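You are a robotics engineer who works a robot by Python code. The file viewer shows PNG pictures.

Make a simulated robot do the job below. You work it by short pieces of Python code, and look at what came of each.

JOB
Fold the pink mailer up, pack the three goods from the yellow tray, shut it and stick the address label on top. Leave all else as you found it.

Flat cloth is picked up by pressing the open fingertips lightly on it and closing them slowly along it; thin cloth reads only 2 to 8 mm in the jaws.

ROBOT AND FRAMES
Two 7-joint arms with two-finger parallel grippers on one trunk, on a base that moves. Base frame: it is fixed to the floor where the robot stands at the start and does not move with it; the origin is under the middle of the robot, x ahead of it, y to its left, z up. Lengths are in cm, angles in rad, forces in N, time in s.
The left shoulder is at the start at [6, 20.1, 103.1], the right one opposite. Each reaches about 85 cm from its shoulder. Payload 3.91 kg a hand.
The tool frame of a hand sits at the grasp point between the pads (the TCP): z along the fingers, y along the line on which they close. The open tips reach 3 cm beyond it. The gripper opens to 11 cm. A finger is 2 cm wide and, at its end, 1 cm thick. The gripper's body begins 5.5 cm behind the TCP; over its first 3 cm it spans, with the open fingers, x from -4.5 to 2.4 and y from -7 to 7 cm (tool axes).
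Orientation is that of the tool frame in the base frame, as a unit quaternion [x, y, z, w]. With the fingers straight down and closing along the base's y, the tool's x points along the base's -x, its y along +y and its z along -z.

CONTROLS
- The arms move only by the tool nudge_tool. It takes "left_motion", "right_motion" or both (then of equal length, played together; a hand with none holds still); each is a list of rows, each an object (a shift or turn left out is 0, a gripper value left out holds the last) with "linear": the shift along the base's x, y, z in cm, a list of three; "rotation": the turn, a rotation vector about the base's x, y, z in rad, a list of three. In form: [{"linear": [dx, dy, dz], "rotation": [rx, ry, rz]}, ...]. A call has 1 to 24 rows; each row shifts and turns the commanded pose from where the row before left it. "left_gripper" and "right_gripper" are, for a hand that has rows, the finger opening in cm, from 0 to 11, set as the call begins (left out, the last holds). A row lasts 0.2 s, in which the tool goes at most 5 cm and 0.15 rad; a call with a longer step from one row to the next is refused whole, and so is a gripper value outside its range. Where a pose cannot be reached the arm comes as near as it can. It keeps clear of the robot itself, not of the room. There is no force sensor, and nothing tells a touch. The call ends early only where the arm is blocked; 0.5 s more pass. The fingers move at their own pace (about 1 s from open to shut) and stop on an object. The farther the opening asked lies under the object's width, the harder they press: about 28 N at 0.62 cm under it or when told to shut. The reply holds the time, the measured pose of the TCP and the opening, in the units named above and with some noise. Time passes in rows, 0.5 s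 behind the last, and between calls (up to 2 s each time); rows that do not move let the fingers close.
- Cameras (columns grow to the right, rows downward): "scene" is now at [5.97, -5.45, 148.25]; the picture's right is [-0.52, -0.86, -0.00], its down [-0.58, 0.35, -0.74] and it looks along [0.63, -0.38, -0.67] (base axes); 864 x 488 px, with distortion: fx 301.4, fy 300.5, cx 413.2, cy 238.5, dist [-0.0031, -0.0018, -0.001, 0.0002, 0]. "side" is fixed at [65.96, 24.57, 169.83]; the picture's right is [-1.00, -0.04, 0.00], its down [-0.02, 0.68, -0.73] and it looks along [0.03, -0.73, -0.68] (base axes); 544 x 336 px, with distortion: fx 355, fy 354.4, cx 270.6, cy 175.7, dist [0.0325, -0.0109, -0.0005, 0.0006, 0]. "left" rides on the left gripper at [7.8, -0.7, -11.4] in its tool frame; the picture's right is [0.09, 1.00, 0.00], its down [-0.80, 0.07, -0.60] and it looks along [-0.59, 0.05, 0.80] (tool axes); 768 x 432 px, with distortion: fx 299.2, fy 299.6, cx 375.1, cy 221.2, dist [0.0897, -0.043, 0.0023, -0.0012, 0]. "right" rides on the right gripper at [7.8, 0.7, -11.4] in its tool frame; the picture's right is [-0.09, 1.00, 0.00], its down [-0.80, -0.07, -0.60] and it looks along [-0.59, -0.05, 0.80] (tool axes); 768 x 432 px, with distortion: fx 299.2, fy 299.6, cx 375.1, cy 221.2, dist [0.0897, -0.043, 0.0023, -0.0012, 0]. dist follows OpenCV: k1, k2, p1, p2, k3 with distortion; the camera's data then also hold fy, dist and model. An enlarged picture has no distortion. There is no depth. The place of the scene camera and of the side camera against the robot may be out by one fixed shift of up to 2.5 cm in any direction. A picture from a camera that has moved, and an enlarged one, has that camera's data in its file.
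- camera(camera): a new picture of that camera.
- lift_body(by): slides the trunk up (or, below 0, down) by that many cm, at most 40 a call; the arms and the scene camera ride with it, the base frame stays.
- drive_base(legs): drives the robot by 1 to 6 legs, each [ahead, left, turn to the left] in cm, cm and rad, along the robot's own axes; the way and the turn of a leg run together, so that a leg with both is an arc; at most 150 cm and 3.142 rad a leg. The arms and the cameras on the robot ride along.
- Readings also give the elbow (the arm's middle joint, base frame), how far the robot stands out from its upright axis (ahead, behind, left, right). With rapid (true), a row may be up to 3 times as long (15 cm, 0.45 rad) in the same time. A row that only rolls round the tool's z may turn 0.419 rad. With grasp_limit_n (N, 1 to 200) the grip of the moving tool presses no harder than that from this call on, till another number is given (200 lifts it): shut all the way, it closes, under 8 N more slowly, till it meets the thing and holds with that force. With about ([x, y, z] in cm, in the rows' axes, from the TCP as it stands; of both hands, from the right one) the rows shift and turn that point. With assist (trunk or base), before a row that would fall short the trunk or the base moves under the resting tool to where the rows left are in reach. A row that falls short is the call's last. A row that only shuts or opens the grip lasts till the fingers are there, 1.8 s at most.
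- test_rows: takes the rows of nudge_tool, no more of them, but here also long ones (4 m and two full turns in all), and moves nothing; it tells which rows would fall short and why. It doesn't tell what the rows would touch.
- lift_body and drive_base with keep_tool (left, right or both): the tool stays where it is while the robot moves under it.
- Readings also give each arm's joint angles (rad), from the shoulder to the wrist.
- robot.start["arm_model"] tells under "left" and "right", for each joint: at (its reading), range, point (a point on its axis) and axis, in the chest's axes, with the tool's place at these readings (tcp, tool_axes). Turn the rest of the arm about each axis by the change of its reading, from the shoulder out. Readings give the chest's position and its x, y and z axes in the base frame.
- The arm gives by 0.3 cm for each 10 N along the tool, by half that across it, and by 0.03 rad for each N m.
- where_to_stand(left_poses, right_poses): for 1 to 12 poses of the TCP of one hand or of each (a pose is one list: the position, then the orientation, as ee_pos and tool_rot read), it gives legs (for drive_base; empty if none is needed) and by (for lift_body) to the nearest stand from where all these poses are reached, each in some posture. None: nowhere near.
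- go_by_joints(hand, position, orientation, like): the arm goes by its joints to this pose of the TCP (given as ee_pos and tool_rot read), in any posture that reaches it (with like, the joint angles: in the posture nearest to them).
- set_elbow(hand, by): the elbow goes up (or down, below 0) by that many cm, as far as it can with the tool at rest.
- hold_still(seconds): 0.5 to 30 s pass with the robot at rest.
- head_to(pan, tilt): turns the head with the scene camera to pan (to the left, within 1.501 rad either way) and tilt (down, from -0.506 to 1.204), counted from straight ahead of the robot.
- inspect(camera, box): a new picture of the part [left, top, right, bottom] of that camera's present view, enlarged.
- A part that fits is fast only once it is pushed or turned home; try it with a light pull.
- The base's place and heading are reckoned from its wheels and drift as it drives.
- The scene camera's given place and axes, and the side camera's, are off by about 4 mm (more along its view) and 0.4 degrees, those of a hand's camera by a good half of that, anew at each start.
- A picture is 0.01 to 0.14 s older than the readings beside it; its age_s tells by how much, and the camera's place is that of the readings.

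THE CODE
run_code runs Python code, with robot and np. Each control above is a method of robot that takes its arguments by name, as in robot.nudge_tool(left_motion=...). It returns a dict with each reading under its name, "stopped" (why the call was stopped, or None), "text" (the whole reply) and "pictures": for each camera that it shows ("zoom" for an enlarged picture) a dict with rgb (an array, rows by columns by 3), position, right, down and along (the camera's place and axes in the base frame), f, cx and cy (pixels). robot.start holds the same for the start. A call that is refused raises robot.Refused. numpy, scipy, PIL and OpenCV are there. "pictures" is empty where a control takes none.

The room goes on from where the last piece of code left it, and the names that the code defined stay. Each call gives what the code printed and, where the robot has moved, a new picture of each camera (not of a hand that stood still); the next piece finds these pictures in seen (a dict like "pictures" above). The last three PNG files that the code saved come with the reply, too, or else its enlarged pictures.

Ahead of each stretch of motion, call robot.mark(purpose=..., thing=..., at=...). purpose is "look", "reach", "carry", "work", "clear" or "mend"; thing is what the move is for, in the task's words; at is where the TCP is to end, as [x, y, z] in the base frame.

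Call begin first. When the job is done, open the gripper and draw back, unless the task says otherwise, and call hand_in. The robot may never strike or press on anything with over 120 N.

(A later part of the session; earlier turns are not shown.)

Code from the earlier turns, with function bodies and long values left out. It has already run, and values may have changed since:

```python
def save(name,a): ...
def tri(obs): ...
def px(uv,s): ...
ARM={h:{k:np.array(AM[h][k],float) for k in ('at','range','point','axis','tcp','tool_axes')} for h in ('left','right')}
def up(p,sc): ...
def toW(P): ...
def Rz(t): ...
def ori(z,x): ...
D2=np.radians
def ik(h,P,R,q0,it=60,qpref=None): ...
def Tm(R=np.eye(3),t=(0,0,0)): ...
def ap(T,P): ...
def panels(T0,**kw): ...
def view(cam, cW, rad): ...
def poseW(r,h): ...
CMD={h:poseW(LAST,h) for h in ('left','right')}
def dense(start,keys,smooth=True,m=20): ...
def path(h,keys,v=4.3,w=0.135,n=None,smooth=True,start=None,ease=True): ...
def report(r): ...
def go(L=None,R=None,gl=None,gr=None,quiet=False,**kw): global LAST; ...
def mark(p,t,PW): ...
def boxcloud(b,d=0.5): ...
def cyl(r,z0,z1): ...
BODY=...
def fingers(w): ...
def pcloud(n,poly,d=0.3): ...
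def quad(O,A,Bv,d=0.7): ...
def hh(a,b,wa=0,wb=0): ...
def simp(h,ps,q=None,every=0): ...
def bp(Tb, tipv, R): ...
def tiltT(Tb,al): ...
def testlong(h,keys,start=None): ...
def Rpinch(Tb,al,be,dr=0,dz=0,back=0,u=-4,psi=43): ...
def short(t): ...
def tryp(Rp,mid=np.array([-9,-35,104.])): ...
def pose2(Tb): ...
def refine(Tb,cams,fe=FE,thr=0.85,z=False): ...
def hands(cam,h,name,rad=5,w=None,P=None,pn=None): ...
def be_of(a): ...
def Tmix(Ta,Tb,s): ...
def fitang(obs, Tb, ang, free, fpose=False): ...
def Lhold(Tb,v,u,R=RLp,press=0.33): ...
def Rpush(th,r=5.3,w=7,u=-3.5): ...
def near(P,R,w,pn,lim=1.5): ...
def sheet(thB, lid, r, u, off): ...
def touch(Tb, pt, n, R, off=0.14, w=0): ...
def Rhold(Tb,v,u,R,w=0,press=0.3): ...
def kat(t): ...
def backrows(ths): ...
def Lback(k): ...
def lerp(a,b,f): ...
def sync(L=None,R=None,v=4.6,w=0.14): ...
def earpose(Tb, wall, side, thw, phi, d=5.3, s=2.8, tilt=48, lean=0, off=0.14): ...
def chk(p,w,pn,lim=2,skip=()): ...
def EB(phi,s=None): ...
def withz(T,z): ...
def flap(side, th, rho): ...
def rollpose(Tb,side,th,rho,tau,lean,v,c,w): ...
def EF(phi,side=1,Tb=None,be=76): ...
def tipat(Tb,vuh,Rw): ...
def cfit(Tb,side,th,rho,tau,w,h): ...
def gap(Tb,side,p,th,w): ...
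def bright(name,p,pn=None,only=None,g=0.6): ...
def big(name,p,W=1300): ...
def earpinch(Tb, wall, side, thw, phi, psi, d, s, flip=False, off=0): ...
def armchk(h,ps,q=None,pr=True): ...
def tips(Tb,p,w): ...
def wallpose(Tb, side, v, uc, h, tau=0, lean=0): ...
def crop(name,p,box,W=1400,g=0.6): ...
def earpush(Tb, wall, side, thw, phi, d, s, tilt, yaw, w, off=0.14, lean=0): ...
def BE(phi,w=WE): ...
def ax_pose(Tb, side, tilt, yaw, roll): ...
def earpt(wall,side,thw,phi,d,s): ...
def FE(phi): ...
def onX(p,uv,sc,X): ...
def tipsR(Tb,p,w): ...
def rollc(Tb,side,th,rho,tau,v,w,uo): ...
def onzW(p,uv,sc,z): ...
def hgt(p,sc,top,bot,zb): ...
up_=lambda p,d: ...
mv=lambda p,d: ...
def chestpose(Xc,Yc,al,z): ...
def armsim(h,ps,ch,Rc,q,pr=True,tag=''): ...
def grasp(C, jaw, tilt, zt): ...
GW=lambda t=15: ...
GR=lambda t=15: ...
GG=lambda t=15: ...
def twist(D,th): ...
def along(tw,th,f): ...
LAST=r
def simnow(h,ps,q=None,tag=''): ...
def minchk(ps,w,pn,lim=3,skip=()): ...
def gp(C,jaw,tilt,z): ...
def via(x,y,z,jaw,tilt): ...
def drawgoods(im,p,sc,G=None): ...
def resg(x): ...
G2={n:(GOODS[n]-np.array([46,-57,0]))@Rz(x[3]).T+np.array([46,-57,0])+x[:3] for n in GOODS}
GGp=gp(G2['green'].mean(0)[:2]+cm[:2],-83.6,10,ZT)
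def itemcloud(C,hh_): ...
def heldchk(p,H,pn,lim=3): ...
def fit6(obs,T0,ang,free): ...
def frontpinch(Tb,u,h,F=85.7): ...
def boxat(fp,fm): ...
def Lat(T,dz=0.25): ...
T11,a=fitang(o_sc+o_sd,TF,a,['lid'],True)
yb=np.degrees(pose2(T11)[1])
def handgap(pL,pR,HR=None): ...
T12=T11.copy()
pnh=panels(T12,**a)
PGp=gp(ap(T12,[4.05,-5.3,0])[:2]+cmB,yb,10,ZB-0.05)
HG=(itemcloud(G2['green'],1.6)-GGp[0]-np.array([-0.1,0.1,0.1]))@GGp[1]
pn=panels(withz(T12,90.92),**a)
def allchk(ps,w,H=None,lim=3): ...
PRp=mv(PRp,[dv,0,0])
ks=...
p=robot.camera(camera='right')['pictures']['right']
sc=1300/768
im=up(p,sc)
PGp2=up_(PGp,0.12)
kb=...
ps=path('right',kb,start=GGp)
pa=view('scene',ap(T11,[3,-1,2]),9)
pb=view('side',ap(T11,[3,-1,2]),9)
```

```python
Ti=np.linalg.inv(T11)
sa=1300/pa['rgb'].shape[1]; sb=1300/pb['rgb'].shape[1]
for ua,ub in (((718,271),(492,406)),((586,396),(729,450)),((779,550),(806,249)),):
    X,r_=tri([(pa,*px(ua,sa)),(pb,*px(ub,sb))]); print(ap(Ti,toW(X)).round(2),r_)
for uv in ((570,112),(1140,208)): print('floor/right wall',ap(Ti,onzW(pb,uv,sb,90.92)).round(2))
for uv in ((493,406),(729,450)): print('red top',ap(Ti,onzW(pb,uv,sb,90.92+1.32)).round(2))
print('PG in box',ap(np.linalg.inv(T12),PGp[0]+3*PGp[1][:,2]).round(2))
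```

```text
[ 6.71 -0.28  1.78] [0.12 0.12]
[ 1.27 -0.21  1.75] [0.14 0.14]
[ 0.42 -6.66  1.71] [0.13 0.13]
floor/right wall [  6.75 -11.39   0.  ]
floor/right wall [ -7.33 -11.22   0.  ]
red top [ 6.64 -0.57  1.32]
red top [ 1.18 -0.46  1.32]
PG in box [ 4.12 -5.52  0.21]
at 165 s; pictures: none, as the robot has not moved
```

```python
PGp2=mv(PGp,(0,-0.08,0.12))
mark('reach','green soap (third of the goods)',GGp[0])
go(R=path('right',[GGp],v=2.2,ease=False),quiet=True); report(LAST)
go(R=[CMD['right']],gr=0,grasp_limit_n=18)
p=robot.camera(camera='right')['pictures']['right']; bright('a',p)
```

```text
left W [ -4.86   8.11 105.11] meas-cmd [0.14 0.11 0.11] [ 0.007 -0.003  0.004] grip 2.95 q [-0.265, 0.71, -0.129, 1.428, -0.3, 1.079, 0.403]
right W [ 41.65 -62.77  94.94] meas-cmd [0.27 0.27 0.33] [ 0.002  0.006 -0.003] grip 9.53 q [0.55, 0.848, -0.744, 1.096, 0.218, 0.988, 1.183]
['time_s: 165.5', "right joints allow a turn about the tool's z of: [2.094, -4.712]"] stopped: None
left W [ -4.87   8.1  105.11] meas-cmd [0.13 0.1  0.11] [ 0.007 -0.003  0.004] grip 2.95 q [-0.265, 0.71, -0.129, 1.428, -0.3, 1.079, 0.403]
right W [ 41.62 -62.74  94.95] meas-cmd [0.25 0.29 0.34] [0.002 0.004 0.   ] grip 6.92 q [0.548, 0.845, -0.744, 1.103, 0.22, 0.979, 1.183]
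['time_s: 167.0', "right joints allow a turn about the tool's z of: [2.094, -4.712]"] stopped: None
at 167 s; pictures: scene, right, side, a.png
```

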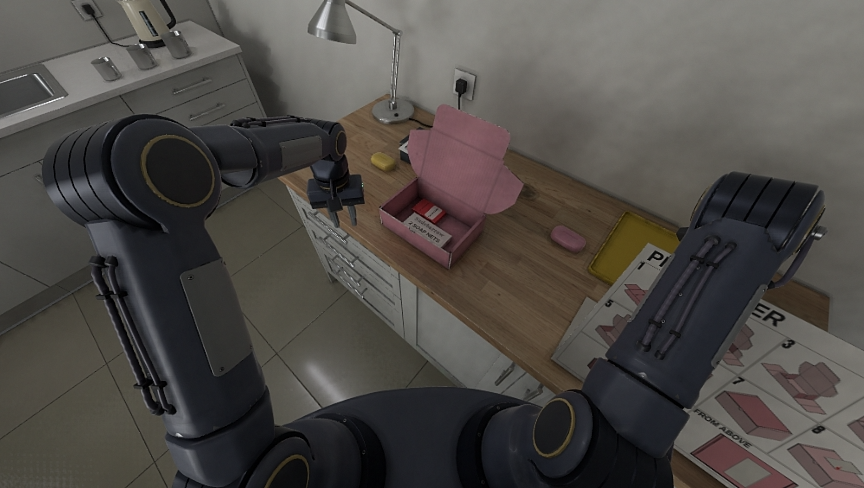

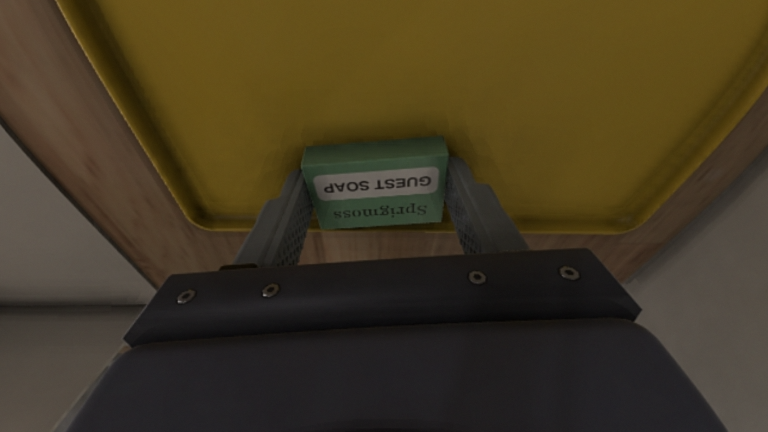

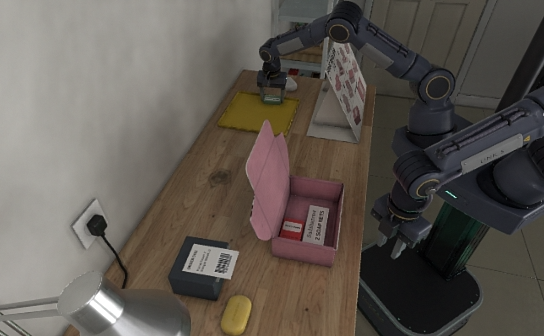

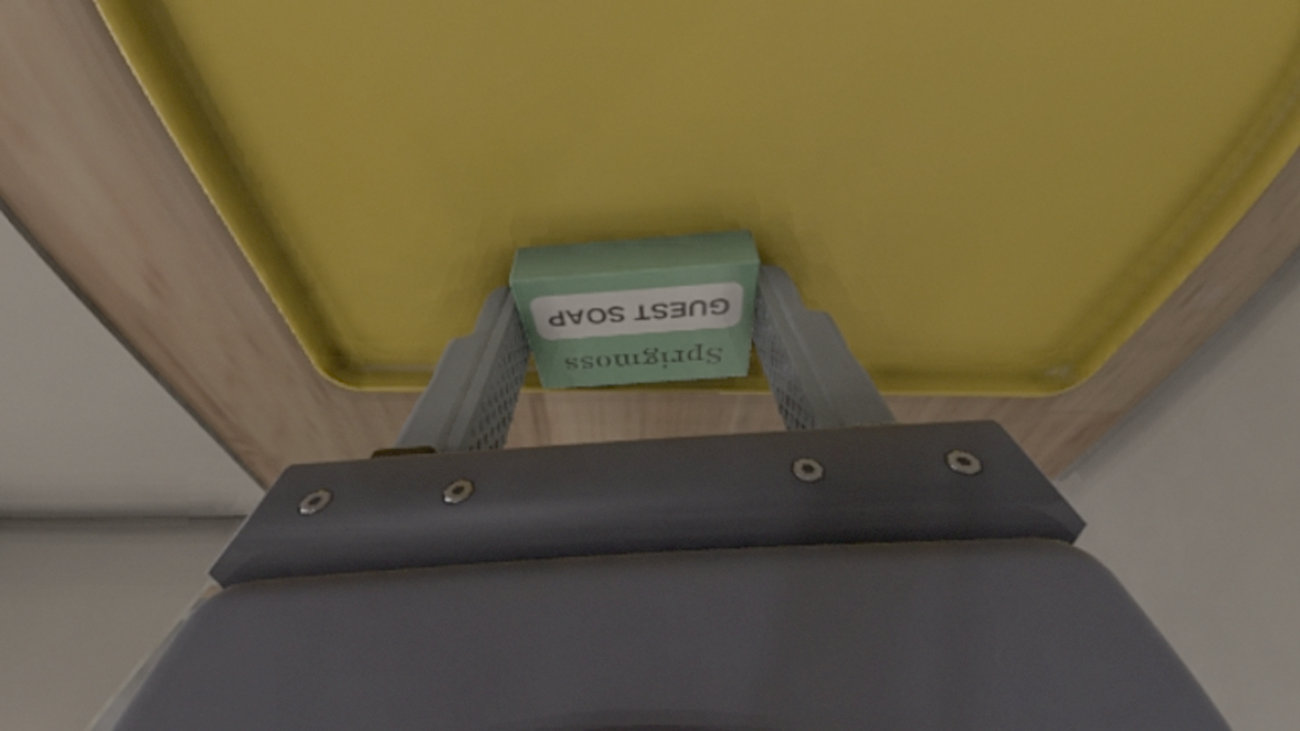

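```python
kb=[up_(GGp,4),via(39,-53,100.5,-68,10),via(31,-38,102.5,-38,12),via(17.5,-26,103,-12,13),via(15.2,-16,102.6,-2,12),mv(up_(PGp2,10.2),(-1.6,-0.7,0)),mv(up_(PGp2,7.5),(-0.3,0,0)),up_(PGp2,4.3)]
print(allchk(dense(GGp,kb),7.0,HG,lim=3))
mark('carry','green soap (third of the goods)',PGp2[0])
go(R=path('right',kb))
p=robot.camera(camera='right')['pictures']['right']; bright('a',p,pnh)
p=view('side',ap(T11,[3,-4,5]),10); bright('b',p,None,g=0.7)
```

```text
({'fing-sR': (0.6, 160), 'fing-iR': (0.6, 160), 'fing-oR': (1.2, 159), 'fing-beR': (1.1, 160), 'fing-B': (2.8, 157), 'body-lid': (2.9, 160), 'item-sR': (2.1, 138), 'item-iR': (2.1, 139), 'item-lid': (1.6, 148), 'item-B': (1.4, 154), 'item-beR': (2.4, 142), 'item-wR': (2.3, 149), 'item-oR': (2.7, 140)}, 161)
left W [ -4.92   8.15 105.07] meas-cmd [0.08 0.15 0.07] [ 0.008 -0.005  0.004] grip 2.95 q [-0.267, 0.709, -0.131, 1.429, -0.3, 1.077, 0.405]
right W [18.54 -7.5  98.82] meas-cmd [-0.13  0.42  0.07] [-0.001  0.003 -0.007] grip 6.92 q [-0.464, 0.976, -0.442, 1.293, -0.159, 0.897, 1.047]
['time_s: 171.3', "right joints allow a turn about the tool's z of: [2.618, -4.538]"] stopped: None
at 171 s; pictures: scene, right, side, a.png, b.png
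```

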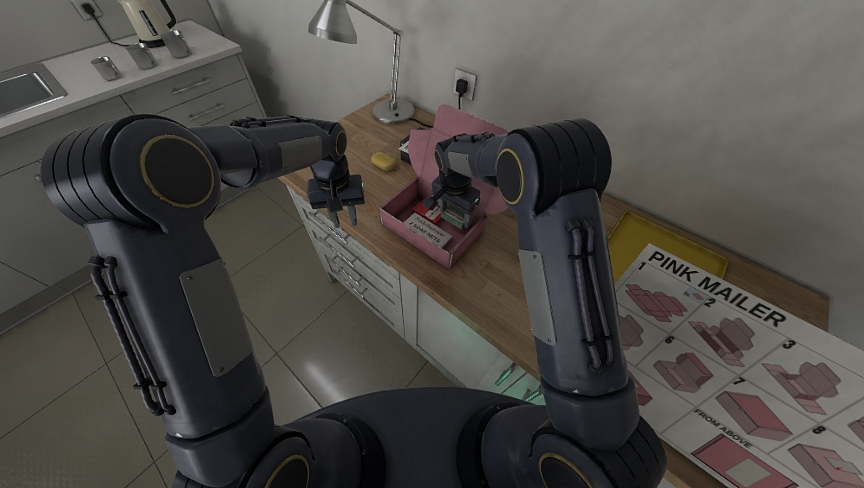

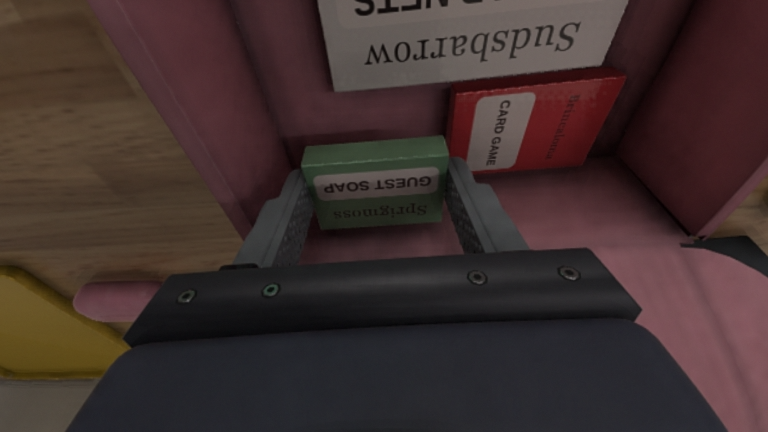

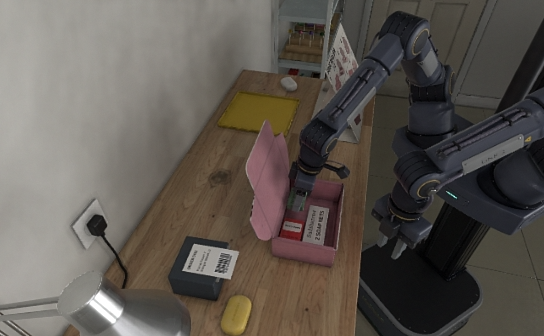

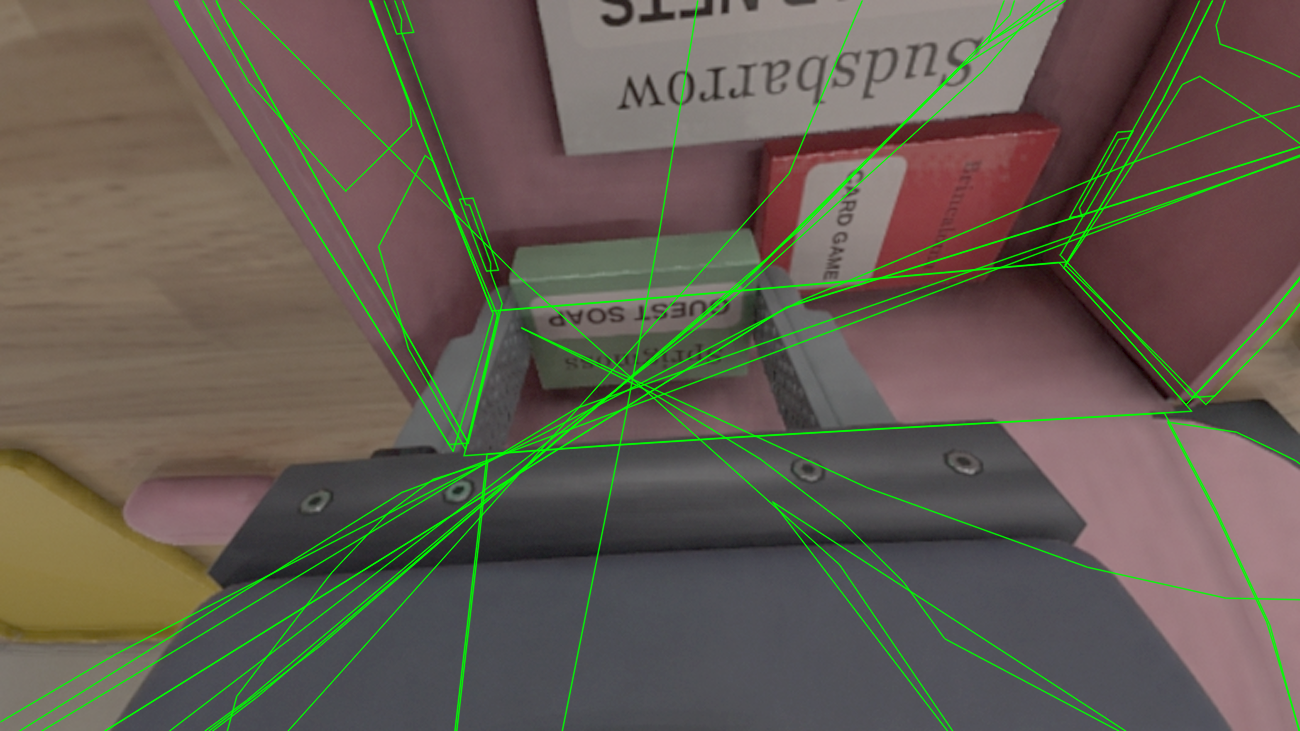

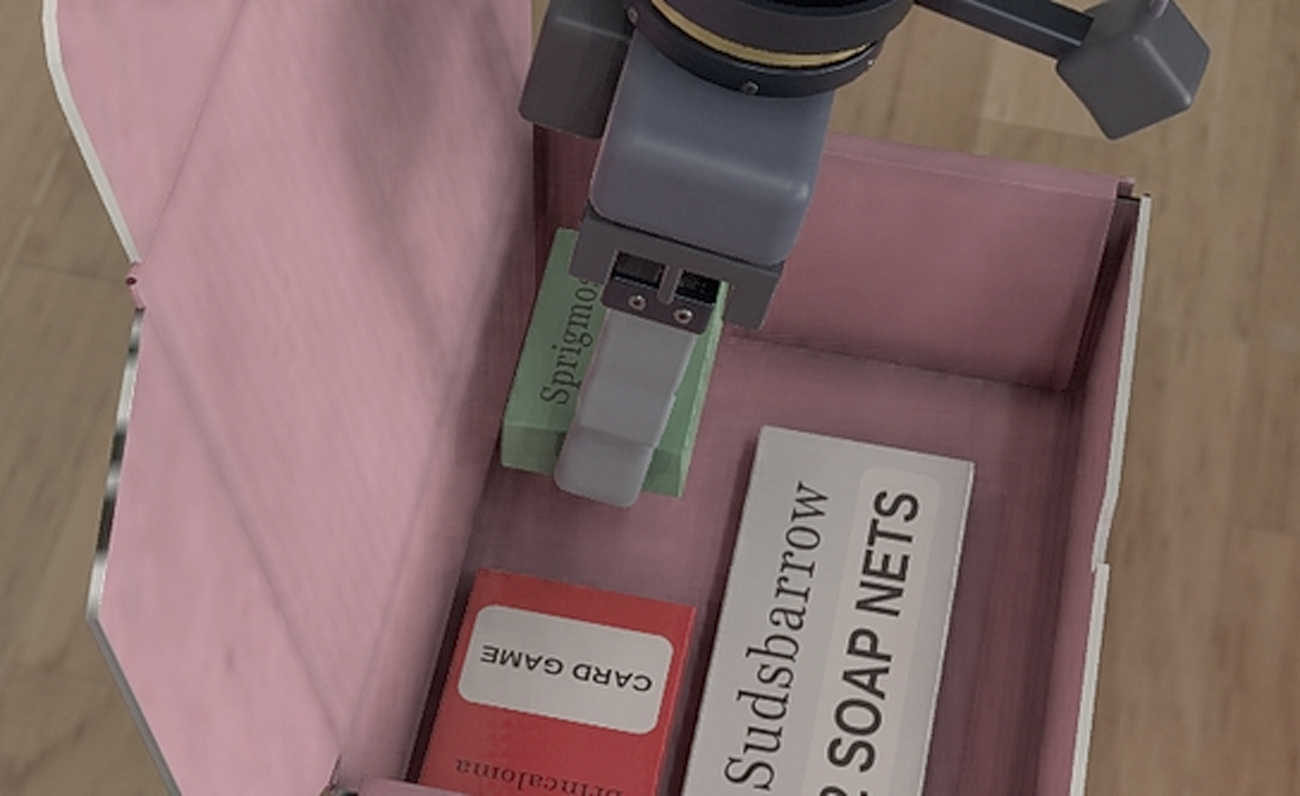

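```python
p=robot.camera(camera='right')['pictures']['right']; sc=1300/768
Pm,Rm=poseW(LAST,'right'); tip=Pm+3*Rm[:,2]; Tl=Tm(Rz(D2(yb)),(tip[0],tip[1],0)); Tli=np.linalg.inv(Tl)
print('red',ap(Tli,onzW(p,(772,157),sc,91.2+1.55)).round(2),ap(Tli,onzW(p,(1058,129),sc,91.2+1.55)).round(2))
print('white',ap(Tli,onzW(p,(565,154),sc,91.2+1.6)).round(2))
for uv in ((186,0),(300,190),(412,372),(148,0),(400,392)): print('wall',ap(Tli,onzW(p,uv,sc,91.2+7.35)).round(2))
crop('a',p,(100,0,700,450))
```

```text
red [-2.64  4.58 92.75] [-2.52 12.96 92.75]
white [-3.4  -1.86 92.8 ]
wall [-8.7  -6.44 98.55]
wall [-5.49 -6.44 98.55]
wall [-9.000e-02 -6.430e+00  9.855e+01]
wall [-8.78 -7.04 98.55]
wall [ 0.69 -7.11 98.55]
at 171 s; pictures: a.png
```

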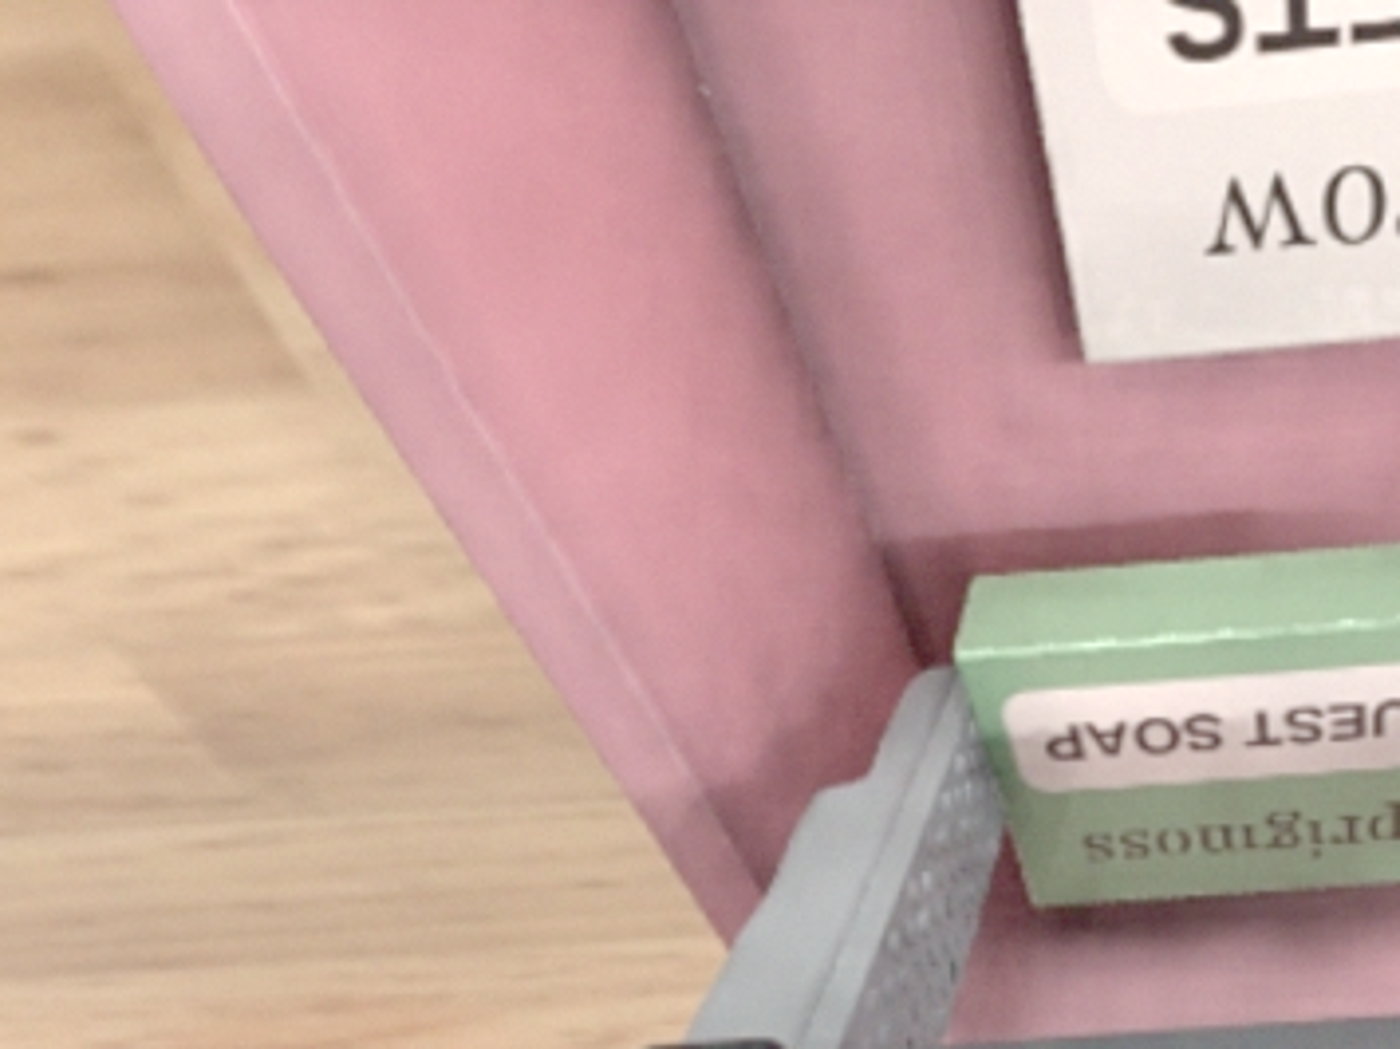

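```python
PG3=(np.array([PGp2[0][0]+0.1,PGp2[0][1]-0.65,94.66]),PGp2[1])
mark('carry','green soap (third of the goods)',PG3[0])
go(R=path('right',[up_(PG3,2.2),PG3],v=1.6,ease=False),quiet=True); report(LAST)
go(R=[CMD['right']],gr=7.6)
p=robot.camera(camera='right')['pictures']['right']; bright('a',p)
```

```text
left W [ -4.9    8.17 105.06] meas-cmd [0.1  0.17 0.06] [ 0.008 -0.005  0.004] grip 2.95 q [-0.267, 0.709, -0.131, 1.429, -0.3, 1.077, 0.405]
right W [18.74 -8.27 95.04] meas-cmd [-0.04  0.3   0.38] [-0.001  0.003 -0.007] grip 6.92 q [-0.436, 1.026, -0.442, 1.333, -0.157, 0.799, 1.049]
['time_s: 172.9', "right joints allow a turn about the tool's z of: [2.618, -4.538]"] stopped: None
left W [ -4.9    8.17 105.06] meas-cmd [0.1  0.17 0.06] [ 0.008 -0.005  0.004] grip 2.95 q [-0.267, 0.709, -0.131, 1.429, -0.3, 1.077, 0.405]
right W [18.66 -8.22 94.91] meas-cmd [-0.11  0.34  0.25] [-0.004  0.005 -0.007] grip 7.62 q [-0.435, 1.028, -0.442, 1.333, -0.157, 0.801, 1.049]
['time_s: 173.9', "right joints allow a turn about the tool's z of: [2.618, -4.538]"] stopped: None
at 174 s; pictures: scene, right, side, a.png
```

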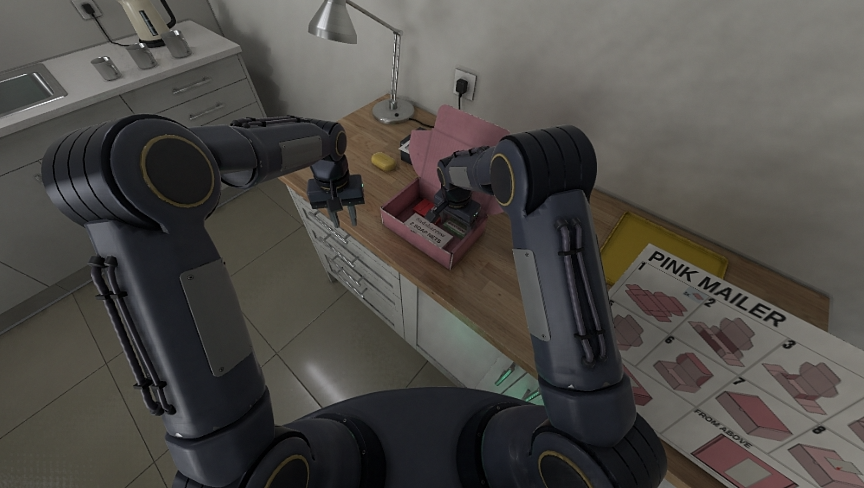

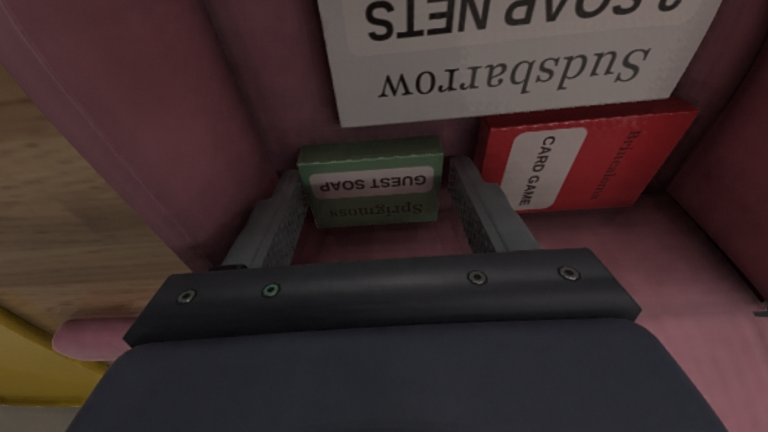

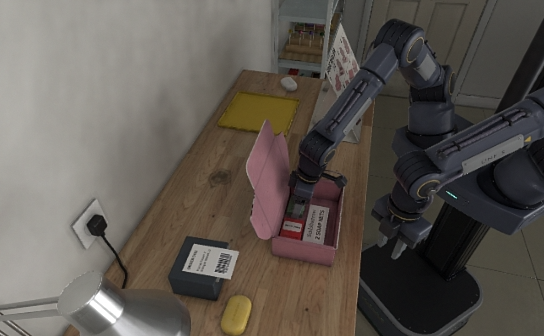

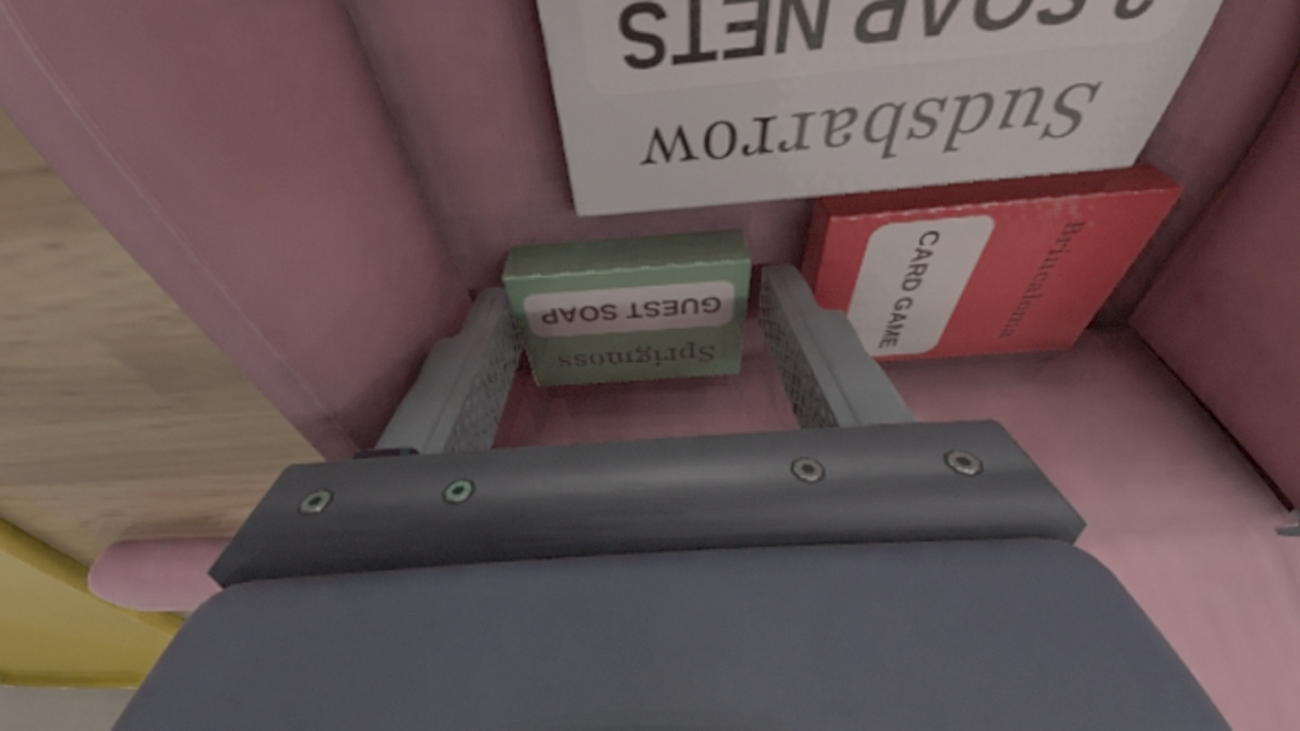

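```python
print(a)
for h in ('left','right'): print(ARM[h]['range'].round(2).tolist())
print(LAST['text'])
# body outline by slices
for z0 in range(-24,-4,2):
    s=BODY[(BODY[:,2]>=z0)&(BODY[:,2]<z0+2)]
    if len(s): print(z0,s[:,0].min().round(1),s[:,0].max().round(1),s[:,1].min().round(1),s[:,1].max().round(1))
p=view('scene',np.array([12,-70,103.]),22); bright('a',p,None,g=0.7)
```

```text
{'B': 87, 'F': np.float64(85.73459859017801), 'lid': np.float64(-13.216010815004642), 'beL': 90, 'feL': 90, 'oL': 90, 'sL': 90, 'iL': 90, 'feR': 90, 'beR': 90, 'oR': 90, 'sR': 90, 'iR': 90}
[[-2.25, 2.25], [-1.47, 2.06], [-2.57, 2.57], [0.03, 2.65], [-2.86, 2.86], [-2.01, 2.01], [-3.0, 3.0]]
[[-2.25, 2.25], [-1.47, 2.06], [-2.57, 2.57], [0.03, 2.65], [-2.86, 2.86], [-2.01, 2.01], [-3.0, 3.0]]
time_s: 173.9
left_ee_pos: [39.78, -23.42, 105.06]
left_tool_rot: [-0.322, 0.947, 0.002, 0.004]
left_grip_width: 2.95
left_joint angles: [-0.267, 0.709, -0.131, 1.429, -0.3, 1.077, 0.405]
left_elbow: [12.8, -30.58, 140.59]
right_ee_pos: [59.17, -44.59, 94.91]
right_tool_rot: [0.097, 0.992, -0.01, 0.084]
right_grip_width: 7.62
right_joint angles: [-0.435, 1.028, -0.442, 1.333, -0.157, 0.801, 1.049]
right_elbow: [37.34, -60.02, 134.94]
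right joints allow a turn about the tool's z of: [2.618, -4.538]
trunk travel left (down, up): [-58.7, 0.3]
robot x, y, heading: [2.45, -64.87, 0.566]
stands out: [63.9, 28.7, 29.8, 29.4]
chest position: [2.63, -64.92, 114.25]
chest axes: [[0.8438, 0.5366, -0.0026], [-0.5366, 0.8439, -0.0002], [0.0021, 0.0016, 1.0]]
head pan, tilt: [-0.052, 0.918]
-24 -5.0 5.0 -5.0 5.0
-22 -5.0 5.0 -5.0 5.0
-20 -5.0 5.0 -5.0 5.0
-18 -5.0 5.0 -5.0 5.0
-16 -4.0 4.0 -4.0 4.0
-14 -4.0 10.0 -4.0 4.0
-12 -4.5 10.0 -5.8 5.8
-10 -4.5 2.4 -5.8 5.8
-8 -4.5 2.4 -5.8 5.8
-6 -4.5 2.4 -5.8 5.8
at 174 s; pictures: a.png
```

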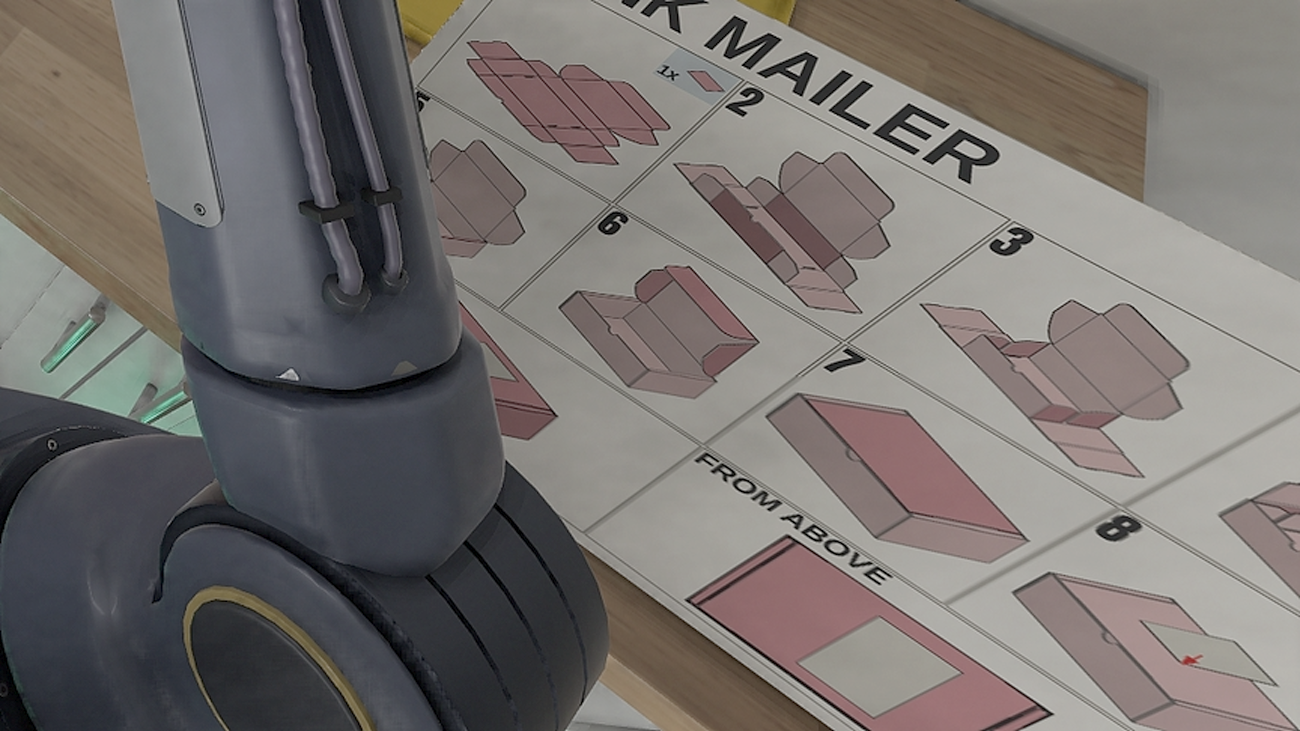

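```python
def angs(th=-16.2,tuck=0,wL=0,wR=0,B=87):
    d=dict(a); d.update(B=B,lid=90+th-B,tuck=tuck,wL=wL,wR=wR); return d
def ppose(T,tipv,z,x):
    R=T[:3,:3]@ori(z,x); return (ap(T,tipv)-3*R[:,2],R)
def wingpinch(Tb,side,A,r=8.3,d=3.5,psi=35,back=0,cam=1,off=0):
    T=panels(Tb,**A)['wL' if side>0 else 'wR'][0]; c,s=np.cos(D2(psi)),np.sin(D2(psi))
    z=np.array([-c,-side*s,0]); x=cam*np.array([s,-side*c,0])
    return ppose(T,np.array([15.05+r,side*(10.7+d),-0.14+off])-back*z,z,x)
def tuckpinch(Tb,A,u=-6,d=2.5,chi=30,back=0,cam=1,side=-1,off=0):
    T=panels(Tb,**A)['tuck'][0]; c,s=np.cos(D2(chi)),np.sin(D2(chi))
    z=np.array([-c,-side*s,0]); x=cam*np.array([s,-side*c,0])
    return ppose(T,np.array([30.05+d,u,-0.14+off])-back*z,z,x)
Tb=T11.copy(); Tb[2,3]=91.1
def ck(p,w,A,lim=2.5,skip=()): return chk(p,w,panels(Tb,**A),lim,skip)
for psi,r,d in ((40,8.5,2.5),(35,8.3,3.5),(30,8,4),(30,7.5,4),(25,7.5,4.4)):
    print(psi,r,d)
    for A in (angs(tuck=56),angs(tuck=56,wL=50),angs(tuck=56,wL=95),angs(th=42,tuck=56,wL=93)):
        print('   ',ck(wingpinch(Tb,1,A,r,d,psi),0.3,A,skip=('fing-wL',)))
for ph in (0,60,115): A=angs(tuck=ph); print(ph,ck(tuckpinch(Tb,A),0.3,A,lim=4,skip=('fing-tuck',)),tuckpinch(Tb,A)[0].round(1))
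```

```text
40 8.5 2.5
    ['fing-lid 1.7']
    ['fing-lid 1.7']
    ['body-tuck 1.5', 'fing-lid 1.6']
    ['body-F 1.7', 'body-tuck 1.6', 'body-feL 1.8', 'body-oL 1.8', 'body-sL 2.1', 'body-iL 2.1', 'fing-lid 1.7']
35 8.3 3.5
    []
    []
    ['body-tuck 1.5']
    ['body-F 2.2', 'body-tuck 1.6', 'body-feL 2.3', 'body-oL 2.4']
30 8 4
    []
    []
    ['body-tuck 1.2']
    ['body-tuck 1.4', 'fing-oL 2.3', 'fing-sL 2.3', 'fing-iL 2.3']
30 7.5 4
    []
    []
    ['body-tuck 1.4']
    ['body-F 2.1', 'body-tuck 1.6', 'body-feL 2.3', 'body-oL 2.4', 'fing-oL 1.9', 'fing-sL 1.9', 'fing-iL 2.0']
25 7.5 4.4
    []
    []
    ['body-tuck 0.9']
    ['body-tuck 1.0', 'fing-oL 1.7', 'fing-sL 1.7', 'fing-iL 1.7']
0 ['body-tuck 3.5', 'fing-lid 2.0'] [ 29.3  -9.6 117.8]
60 ['body-tuck 3.5', 'fing-lid 2.0'] [ 24.4  -9.7 116.7]
115 ['body-tuck 3.5', 'fing-lid 1.4', 'fing-wR 4.0'] [ 22.7  -9.8 112.3]
at 174 s; pictures: none, as the robot has not moved
```

```python
def seqwing(side,cam=1,psi=35,th1=42):
    k='wL' if side>0 else 'wR'
    s=[wingpinch(Tb,side,angs(**{k:f}),psi=psi,cam=cam) for f in np.linspace(0,95,13)]
    s+=[wingpinch(Tb,side,angs(th=t,**{k:95}),psi=psi,cam=cam) for t in np.linspace(-16,th1,9)[1:]]
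    return s
def interp_seq(ks,n=8):
    out=[]
    for a_,b_ in zip(ks,ks[1:]): out+=[lerp(a_,b_,f) for f in np.linspace(0,1,n+1)[1:]]
    return out
def simq(h,ps,ch,Rc,q):
    lo,hi=ARM[h]['range'].T; Q=[];E=[]
    for P,R in ps:
        q,ep,er,pts=ik(h,Rc.T@(P-ch),Rc.T@R,q); Q.append(q); E.append(ep+10*er)
    return np.array(Q),np.array(E)
qL0=np.array(LAST['left_joint angles']); qR0=np.array(LAST['right_joint angles'])
sL=seqwing(1)
for X0 in (-42,-36):
  for cz in (114,100,86,72):
    ch=np.array([X0,-2.5,cz]); Rc=np.eye(3)
    st=grasp((5,22),0,0,110)
    q,ep,er,_=ik('left',st[0]-ch,st[1],[0,.7,0,1.4,0,1.0,0])
    Q,E=simq('left',interp_seq([st,sL[0]],12)+sL[1:],ch,Rc,q)
    print(X0,cz,'err',E.max().round(2),'flat',Q[11].round(1),'fold',Q[23].round(1),'end',Q[-1].round(1))
```

```text
-42 114 err 15.05 flat [ 0.1  1.6 -0.   0.   0.3  2.   1.9] fold [-0.9  1.2 -1.4  1.2  0.8  1.1  3. ] end [-1.4  2.1 -1.5  2.1  2.9  0.7  2. ]
-42 100 err 29.68 flat [-0.1  1.6  0.2  0.   0.2  2.   2. ] fold [-0.8  1.2 -1.8  0.8  1.1  1.6  3. ] end [-1.4  1.8 -1.8  2.1  2.5  0.7  2. ]
-42 86 err 45.02 flat [-0.2  1.6  0.2  0.   0.2  2.   2.3] fold [-0.3  1.2 -0.4  0.  -0.1  2.   3. ] end [-1.4  1.6 -2.1  1.9  1.9  0.8  2.3]
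-42 72 err 57.05 flat [-0.4  1.5  0.2  0.   0.2  2.   2.4] fold [-0.3  1.3 -0.3  0.  -0.2  2.   3. ] end [-1.4  1.2 -2.2  1.5  1.4  0.8  2.6]
-36 114 err 2.04 flat [-0.   1.1 -0.2  0.6  0.5  1.7  1.6] fold [-1.   1.1 -1.4  1.5  0.8  1.   2.9] end [-1.6  2.1 -1.4  2.3  2.9  0.7  2. ]
-36 100 err 10.61 flat [-0.   1.3  0.1  0.   0.2  2.   2. ] fold [-1.   1.1 -1.6  1.1  0.8  1.4  3. ] end [-1.6  1.7 -1.8  2.3  2.5  0.7  1.9]
-36 86 err 30.03 flat [-0.2  1.3  0.1  0.   0.3  2.   2.2] fold [-0.7  1.1 -2.2  0.5  1.4  2.   3. ] end [-1.6  1.5 -2.2  2.1  1.8  0.8  2.3]
-36 72 err 46.59 flat [-0.3  1.3  0.3  0.   0.2  2.   2.4] fold [-0.4  1.2 -0.3  0.  -0.2  2.   3. ] end [-1.6  1.2 -2.3  1.7  1.3  0.8  2.6]
at 174 s; pictures: none, as the robot has not moved
```

```python
def seqwing2(side,cam,psi,r,d,thf,th1,th0=-16):
    k='wL' if side>0 else 'wR'; W=lambda t,f: wingpinch(Tb,side,angs(th=t,**{k:f}),r=r,d=d,psi=psi,cam=cam)
    s=[W(t,0) for t in np.linspace(th0,thf,4)]+[W(thf,f) for f in np.linspace(0,94,13)[1:]]+[W(t,94) for t in np.linspace(thf,th1,7)[1:]]
    return s
lo,hi=ARM['left']['range'].T
for cam,psi,r,d in ((1,35,8.3,3.5),(-1,45,8,3.5)):
 for X0 in (-39,-36,-33):
  for cz in (114,106):
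   for thf in (0,12):
    s=seqwing2(1,cam,psi,r,d,thf,35); ch=np.array([X0,-2.5,cz]); st=grasp((5,22),0,0,110)
    q,ep,er,_=ik('left',st[0]-ch,st[1],[0,.7,0,1.4,0,1.0,0])
    Q,E=simq('left',interp_seq([st,s[0]],12)+s[1:],ch,np.eye(3),q); M=np.minimum(Q-lo,hi-Q)
    print(cam,X0,cz,thf,'err',E.max().round(1),'marg',M[11:].min(0).round(1),'q6min',np.abs(Q[:,5]).min().round(2),'end',Q[-1].round(1))
s=BODY[BODY[:,0]<-2.6]; print(s.min(0),s.max(0))
for z0 in np.arange(-13,-5,1.):
    s=BODY[(BODY[:,2]>=z0)&(BODY[:,2]<z0+1)&(BODY[:,0]<-2.6)]
    if len(s): print(z0,s[:,0].min().round(1),s[:,1].min().round(1),s[:,1].max().round(1))
```

```text
1 -39 114 0 err 0.0 marg [1.1 0.8 1.3 0.2 1.7 0.1 0.2] q6min 0.03 end [-0.5  0.8 -0.1  2.2  0.6 -1.1  2.8]
1 -39 114 12 err 0.0 marg [1.5 0.8 2.  0.2 1.4 0.1 0.2] q6min 0.01 end [-0.4  0.8 -0.1  2.2  0.6 -1.1  2.8]
1 -39 106 0 err 15.2 marg [0.9 0.6 1.  0.  1.6 0.  0.1] q6min 0.19 end [-0.9  0.6 -0.6  2.2  0.7 -0.8  2.8]
1 -39 106 12 err 15.2 marg [0.9 0.6 1.2 0.  1.8 0.  0.2] q6min 0.01 end [-0.9  0.6 -0.6  2.2  0.7 -0.8  2.8]
1 -36 114 0 err 0.0 marg [1.  1.  1.3 0.3 1.8 0.3 0.1] q6min 0.04 end [-0.5  0.8 -0.1  2.3  0.6 -1.2  2.9]
1 -36 114 12 err 0.0 marg [1.8 1.  2.3 0.3 1.5 0.3 0.3] q6min 0.06 end [-0.3  0.8  0.1  2.3  0.6 -1.2  2.7]
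1 -36 106 0 err 0.0 marg [0.8 1.  1.  0.4 1.6 0.1 0.1] q6min 0.16 end [-1.   0.6 -0.6  2.3  0.7 -0.8  2.8]
1 -36 106 12 err 0.0 marg [0.8 1.  1.1 0.4 1.8 0.1 0.2] q6min 0.01 end [-1.   0.5 -0.6  2.3  0.7 -0.8  2.8]
1 -33 114 0 err 0.0 marg [0.9 1.1 1.2 0.2 1.8 0.4 0.1] q6min 0.09 end [-0.6  0.8 -0.1  2.4  0.6 -1.2  2.9]
1 -33 114 12 err 0.0 marg [2.1 1.1 2.2 0.2 1.6 0.4 0.3] q6min 0.01 end [-0.2  0.8  0.3  2.4  0.6 -1.4  2.7]
1 -33 106 0 err 0.0 marg [0.7 1.  0.9 0.3 1.6 0.2 0.1] q6min 0.16 end [-1.1  0.5 -0.7  2.4  0.8 -0.8  2.8]
1 -33 106 12 err 0.0 marg [0.7 1.2 1.  0.3 1.8 0.2 0.2] q6min 0.02 end [-1.1  0.5 -0.7  2.4  0.8 -0.8  2.8]
-1 -39 114 0 err 0.0 marg [1.1 0.8 1.5 0.3 2.2 0.2 1.4] q6min 0.02 end [-0.9  1.1 -0.6  2.2  0.5 -1.2  0.2]
-1 -39 114 12 err 0.0 marg [1.7 0.8 1.8 0.3 1.9 0.2 1.2] q6min 0.01 end [ 0.2  1.   0.6  2.2  0.3 -1.6 -0.8]
-1 -39 106 0 err 6.0 marg [0.8 0.7 1.2 0.  2.6 0.  1.4] q6min 0.02 end [-1.4  1.4 -1.3  2.3  0.2 -0.7  0.9]
-1 -39 106 12 err 6.0 marg [1.3 0.7 2.  0.  1.5 0.  1.3] q6min 0.04 end [-0.8  0.7 -0.4  2.3  0.6 -1.1 -0.2]
-1 -36 114 0 err 0.0 marg [1.1 1.  1.5 0.3 2.  0.4 1.3] q6min 0.0 end [-0.9  1.  -0.6  2.3  0.6 -1.3  0.2]
-1 -36 114 12 err 0.0 marg [1.5 1.  1.6 0.3 2.  0.3 1.1] q6min 0.07 end [ 0.3  1.1  0.7  2.3  0.3 -1.7 -0.8]
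-1 -36 106 0 err 0.0 marg [0.7 0.6 1.2 0.3 2.5 0.2 1.4] q6min 0.04 end [-1.5  1.4 -1.4  2.3  0.1 -0.7  1. ]
-1 -36 106 12 err 0.0 marg [1.7 1.1 2.2 0.3 1.5 0.2 1.2] q6min 0.06 end [-0.5  0.6 -0.1  2.3  0.6 -1.3 -0.4]
-1 -33 114 0 err 0.0 marg [1.  1.  1.4 0.3 1.7 0.5 1.3] q6min 0.03 end [-0.9  1.  -0.5  2.4  0.6 -1.4  0.1]
-1 -33 114 12 err 0.0 marg [1.3 0.9 1.3 0.3 1.9 0.1 0.9] q6min 0.11 end [ 0.3  1.1  0.7  2.4  0.3 -1.9 -0.8]
-1 -33 106 0 err 0.0 marg [0.6 0.4 1.1 0.2 2.2 0.3 1.3] q6min 0.05 end [-1.6  1.6 -1.4  2.4 -0.  -0.7  1.4]
-1 -33 106 12 err 0.0 marg [2.  1.2 2.  0.2 1.6 0.3 1.1] q6min 0.04 end [-0.1  0.7  0.5  2.4  0.6 -1.5 -0.6]
[ -4.97157371  -4.13258021 -25.        ] [-2.80138804  4.14152448 -5.8       ]
-13.0 -4.0 -2.7 2.8
-12.0 -4.0 -2.7 2.8
-11.0 -4.5 -2.7 2.8
-10.0 -4.5 -2.6 2.6
-9.0 -4.5 -2.6 2.6
-8.0 -4.5 -2.6 2.6
-7.0 -4.5 -2.6 2.6
-6.0 -4.5 -2.6 2.6
at 174 s; pictures: none, as the robot has not moved
```

```python
def simseq(h,ks,ch,q,tag='',n=3,marks=()):
    Q,E=simq(h,interp_seq(ks,n),ch,np.eye(3),q); M=np.minimum(Q-lo,hi-Q); dq=np.abs(np.diff(Q,axis=0)).max()
    print(tag,'err',E.max().round(1),'marg',M.min(0).round(1),'dq',dq.round(2),*[Q[min(m*n-1,len(Q)-1)].round(1) for m in marks]); return Q[-1]
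for X0 in (-38,-35):
 for thc in (-4,2,8):
  for chi in (30,42):
    ch=np.array([X0,-2.5,114]); st=grasp((8,-22),0,0,112)
    q,ep,er,_=ik('right',st[0]-ch,st[1],[0,.7,0,1.4,0,1.0,0])
    Tk=lambda f,b=0: tuckpinch(Tb,angs(th=thc,tuck=f),chi=chi,u=-6.5,back=b)
    Wk=lambda t,f,b=0: wingpinch(Tb,-1,angs(th=t,wR=f),back=b)
    ks=[st,lerp(st,Tk(0,7),.5),Tk(0,7),Tk(0)]+[Tk(f) for f in np.linspace(0,115,9)[1:]]+[Tk(f) for f in (100,85,70,56)]+[Tk(56,7),lerp(Tk(56,7),Wk(thc,0,7),.5),Wk(thc,0,7),Wk(thc,0)]+[Wk(thc,f) for f in np.linspace(0,94,7)[1:]]+[Wk(t,94) for t in np.linspace(thc,35,4)[1:]]
    simseq('right',ks,ch,q,'%d %d %d'%(X0,thc,chi),marks=(2,11,19,28))
```

```text
-38 -4 30 err 5.0 marg [1.1 0.5 1.3 0.  1.8 0.  0.2] dq 0.38 [-0.1  1.2 -0.1  0.   0.4  2.   1.8] [ 0.9  1.5  1.2  1.9 -0.9 -0.6  0.4] [-0.   1.  -0.2  0.8  0.4  1.5  1.4] [-0.3  0.7 -0.   2.3  0.5 -1.1  2.8]
-38 -4 42 err 0.0 marg [1.1 0.3 1.  0.2 1.5 0.1 0.2] dq 0.41 [-0.1  1.1 -0.1  0.2  0.5  1.9  1.7] [ 1.   1.8  1.5  1.8  0.4  0.  -1. ] [ 0.   1.  -0.1  0.8  0.3  1.5  1.5] [-0.3  0.7 -0.   2.3  0.5 -1.1  2.8]
-38 2 30 err 0.0 marg [1.1 0.3 1.2 0.4 1.7 0.3 0.2] dq 0.48 [-0.2  0.8 -0.3  0.6  0.4  1.7  1.6] [ 1.   1.8  1.3  1.9 -1.1 -0.4  0.3] [0.1 0.9 0.  1.  0.3 1.3 1.4] [-0.3  0.7 -0.   2.3  0.5 -1.1  2.8]
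-38 2 42 err 0.0 marg [1.1 1.1 1.4 0.4 0.8 0.3 0.2] dq 0.42 [-0.1  0.8 -0.2  0.7  0.5  1.6  1.5] [ 0.4  1.   0.4  1.9  2.   1.2 -1.9] [ 0.   0.9 -0.1  1.   0.3  1.3  1.4] [-0.3  0.7 -0.   2.3  0.5 -1.1  2.8]
-38 8 30 err 0.0 marg [1.2 0.3 1.2 0.4 1.4 0.5 0.2] dq 0.47 [-0.3  0.6 -0.3  1.   0.3  1.4  1.5] [ 1.   1.8  1.3  1.9 -1.4 -0.5  0.5] [0.1 0.8 0.2 1.2 0.2 1.1 1.4] [-0.3  0.7 -0.   2.3  0.5 -1.1  2.8]
-38 8 42 err 0.0 marg [1.2 1.1 1.5 0.4 0.7 0.5 0.2] dq 0.47 [-0.2  0.6 -0.2  1.   0.5  1.4  1.4] [ 0.4  1.   0.3  1.9  1.9  1.4 -2. ] [ 0.   0.8 -0.1  1.2  0.4  1.2  1.3] [-0.3  0.7 -0.   2.3  0.5 -1.1  2.8]
-35 -4 30 err 0.0 marg [1.  0.5 1.3 0.3 1.8 0.2 0.2] dq 0.45 [-0.2  0.9 -0.2  0.5  0.4  1.8  1.7] [ 1.   1.6  1.2  2.  -0.9 -0.6  0.3] [-0.   0.9 -0.2  1.   0.4  1.4  1.4] [-0.4  0.7 -0.   2.3  0.5 -1.2  2.8]
-35 -4 42 err 0.0 marg [1.  1.1 1.3 0.3 0.7 0.3 0.2] dq 0.34 [-0.1  0.9 -0.2  0.6  0.5  1.7  1.6] [ 0.4  0.9  0.4  2.   2.   1.2 -1.9] [ 0.   0.9 -0.1  1.   0.3  1.4  1.4] [-0.4  0.7 -0.   2.3  0.5 -1.2  2.8]
-35 2 30 err 0.0 marg [1.1 0.3 1.3 0.3 1.8 0.4 0.2] dq 0.54 [-0.3  0.7 -0.3  0.9  0.3  1.6  1.6] [ 1.   1.7  1.3  2.  -1.1 -0.5  0.3] [0.2 0.8 0.2 1.2 0.1 1.2 1.5] [-0.3  0.7 -0.   2.3  0.5 -1.2  2.8]
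-35 2 42 err 0.0 marg [1.1 1.2 1.4 0.3 0.7 0.4 0.2] dq 0.42 [-0.2  0.7 -0.2  0.9  0.5  1.6  1.5] [ 0.3  0.9  0.2  2.   2.   1.4 -1.9] [ 0.   0.8 -0.1  1.2  0.3  1.3  1.3] [-0.3  0.7 -0.   2.3  0.5 -1.2  2.8]
-35 8 30 err 0.0 marg [1.1 0.3 1.1 0.3 1.5 0.6 0.2] dq 0.48 [-0.3  0.5 -0.3  1.1  0.3  1.4  1.5] [ 1.1  1.8  1.2  2.  -1.4 -0.5  0.4] [0.2 0.7 0.3 1.3 0.1 1.1 1.4] [-0.3  0.7  0.   2.3  0.5 -1.2  2.8]
-35 8 42 err 0.0 marg [1.1 1.1 1.5 0.3 0.7 0.5 0.2] dq 0.44 [-0.2  0.5 -0.2  1.2  0.5  1.4  1.4] [ 0.3  0.9  0.2  2.   2.   1.5 -2. ] [ 0.   0.7 -0.1  1.3  0.4  1.1  1.2] [-0.3  0.7  0.   2.3  0.5 -1.2  2.8]
at 174 s; pictures: none, as the robot has not moved
```

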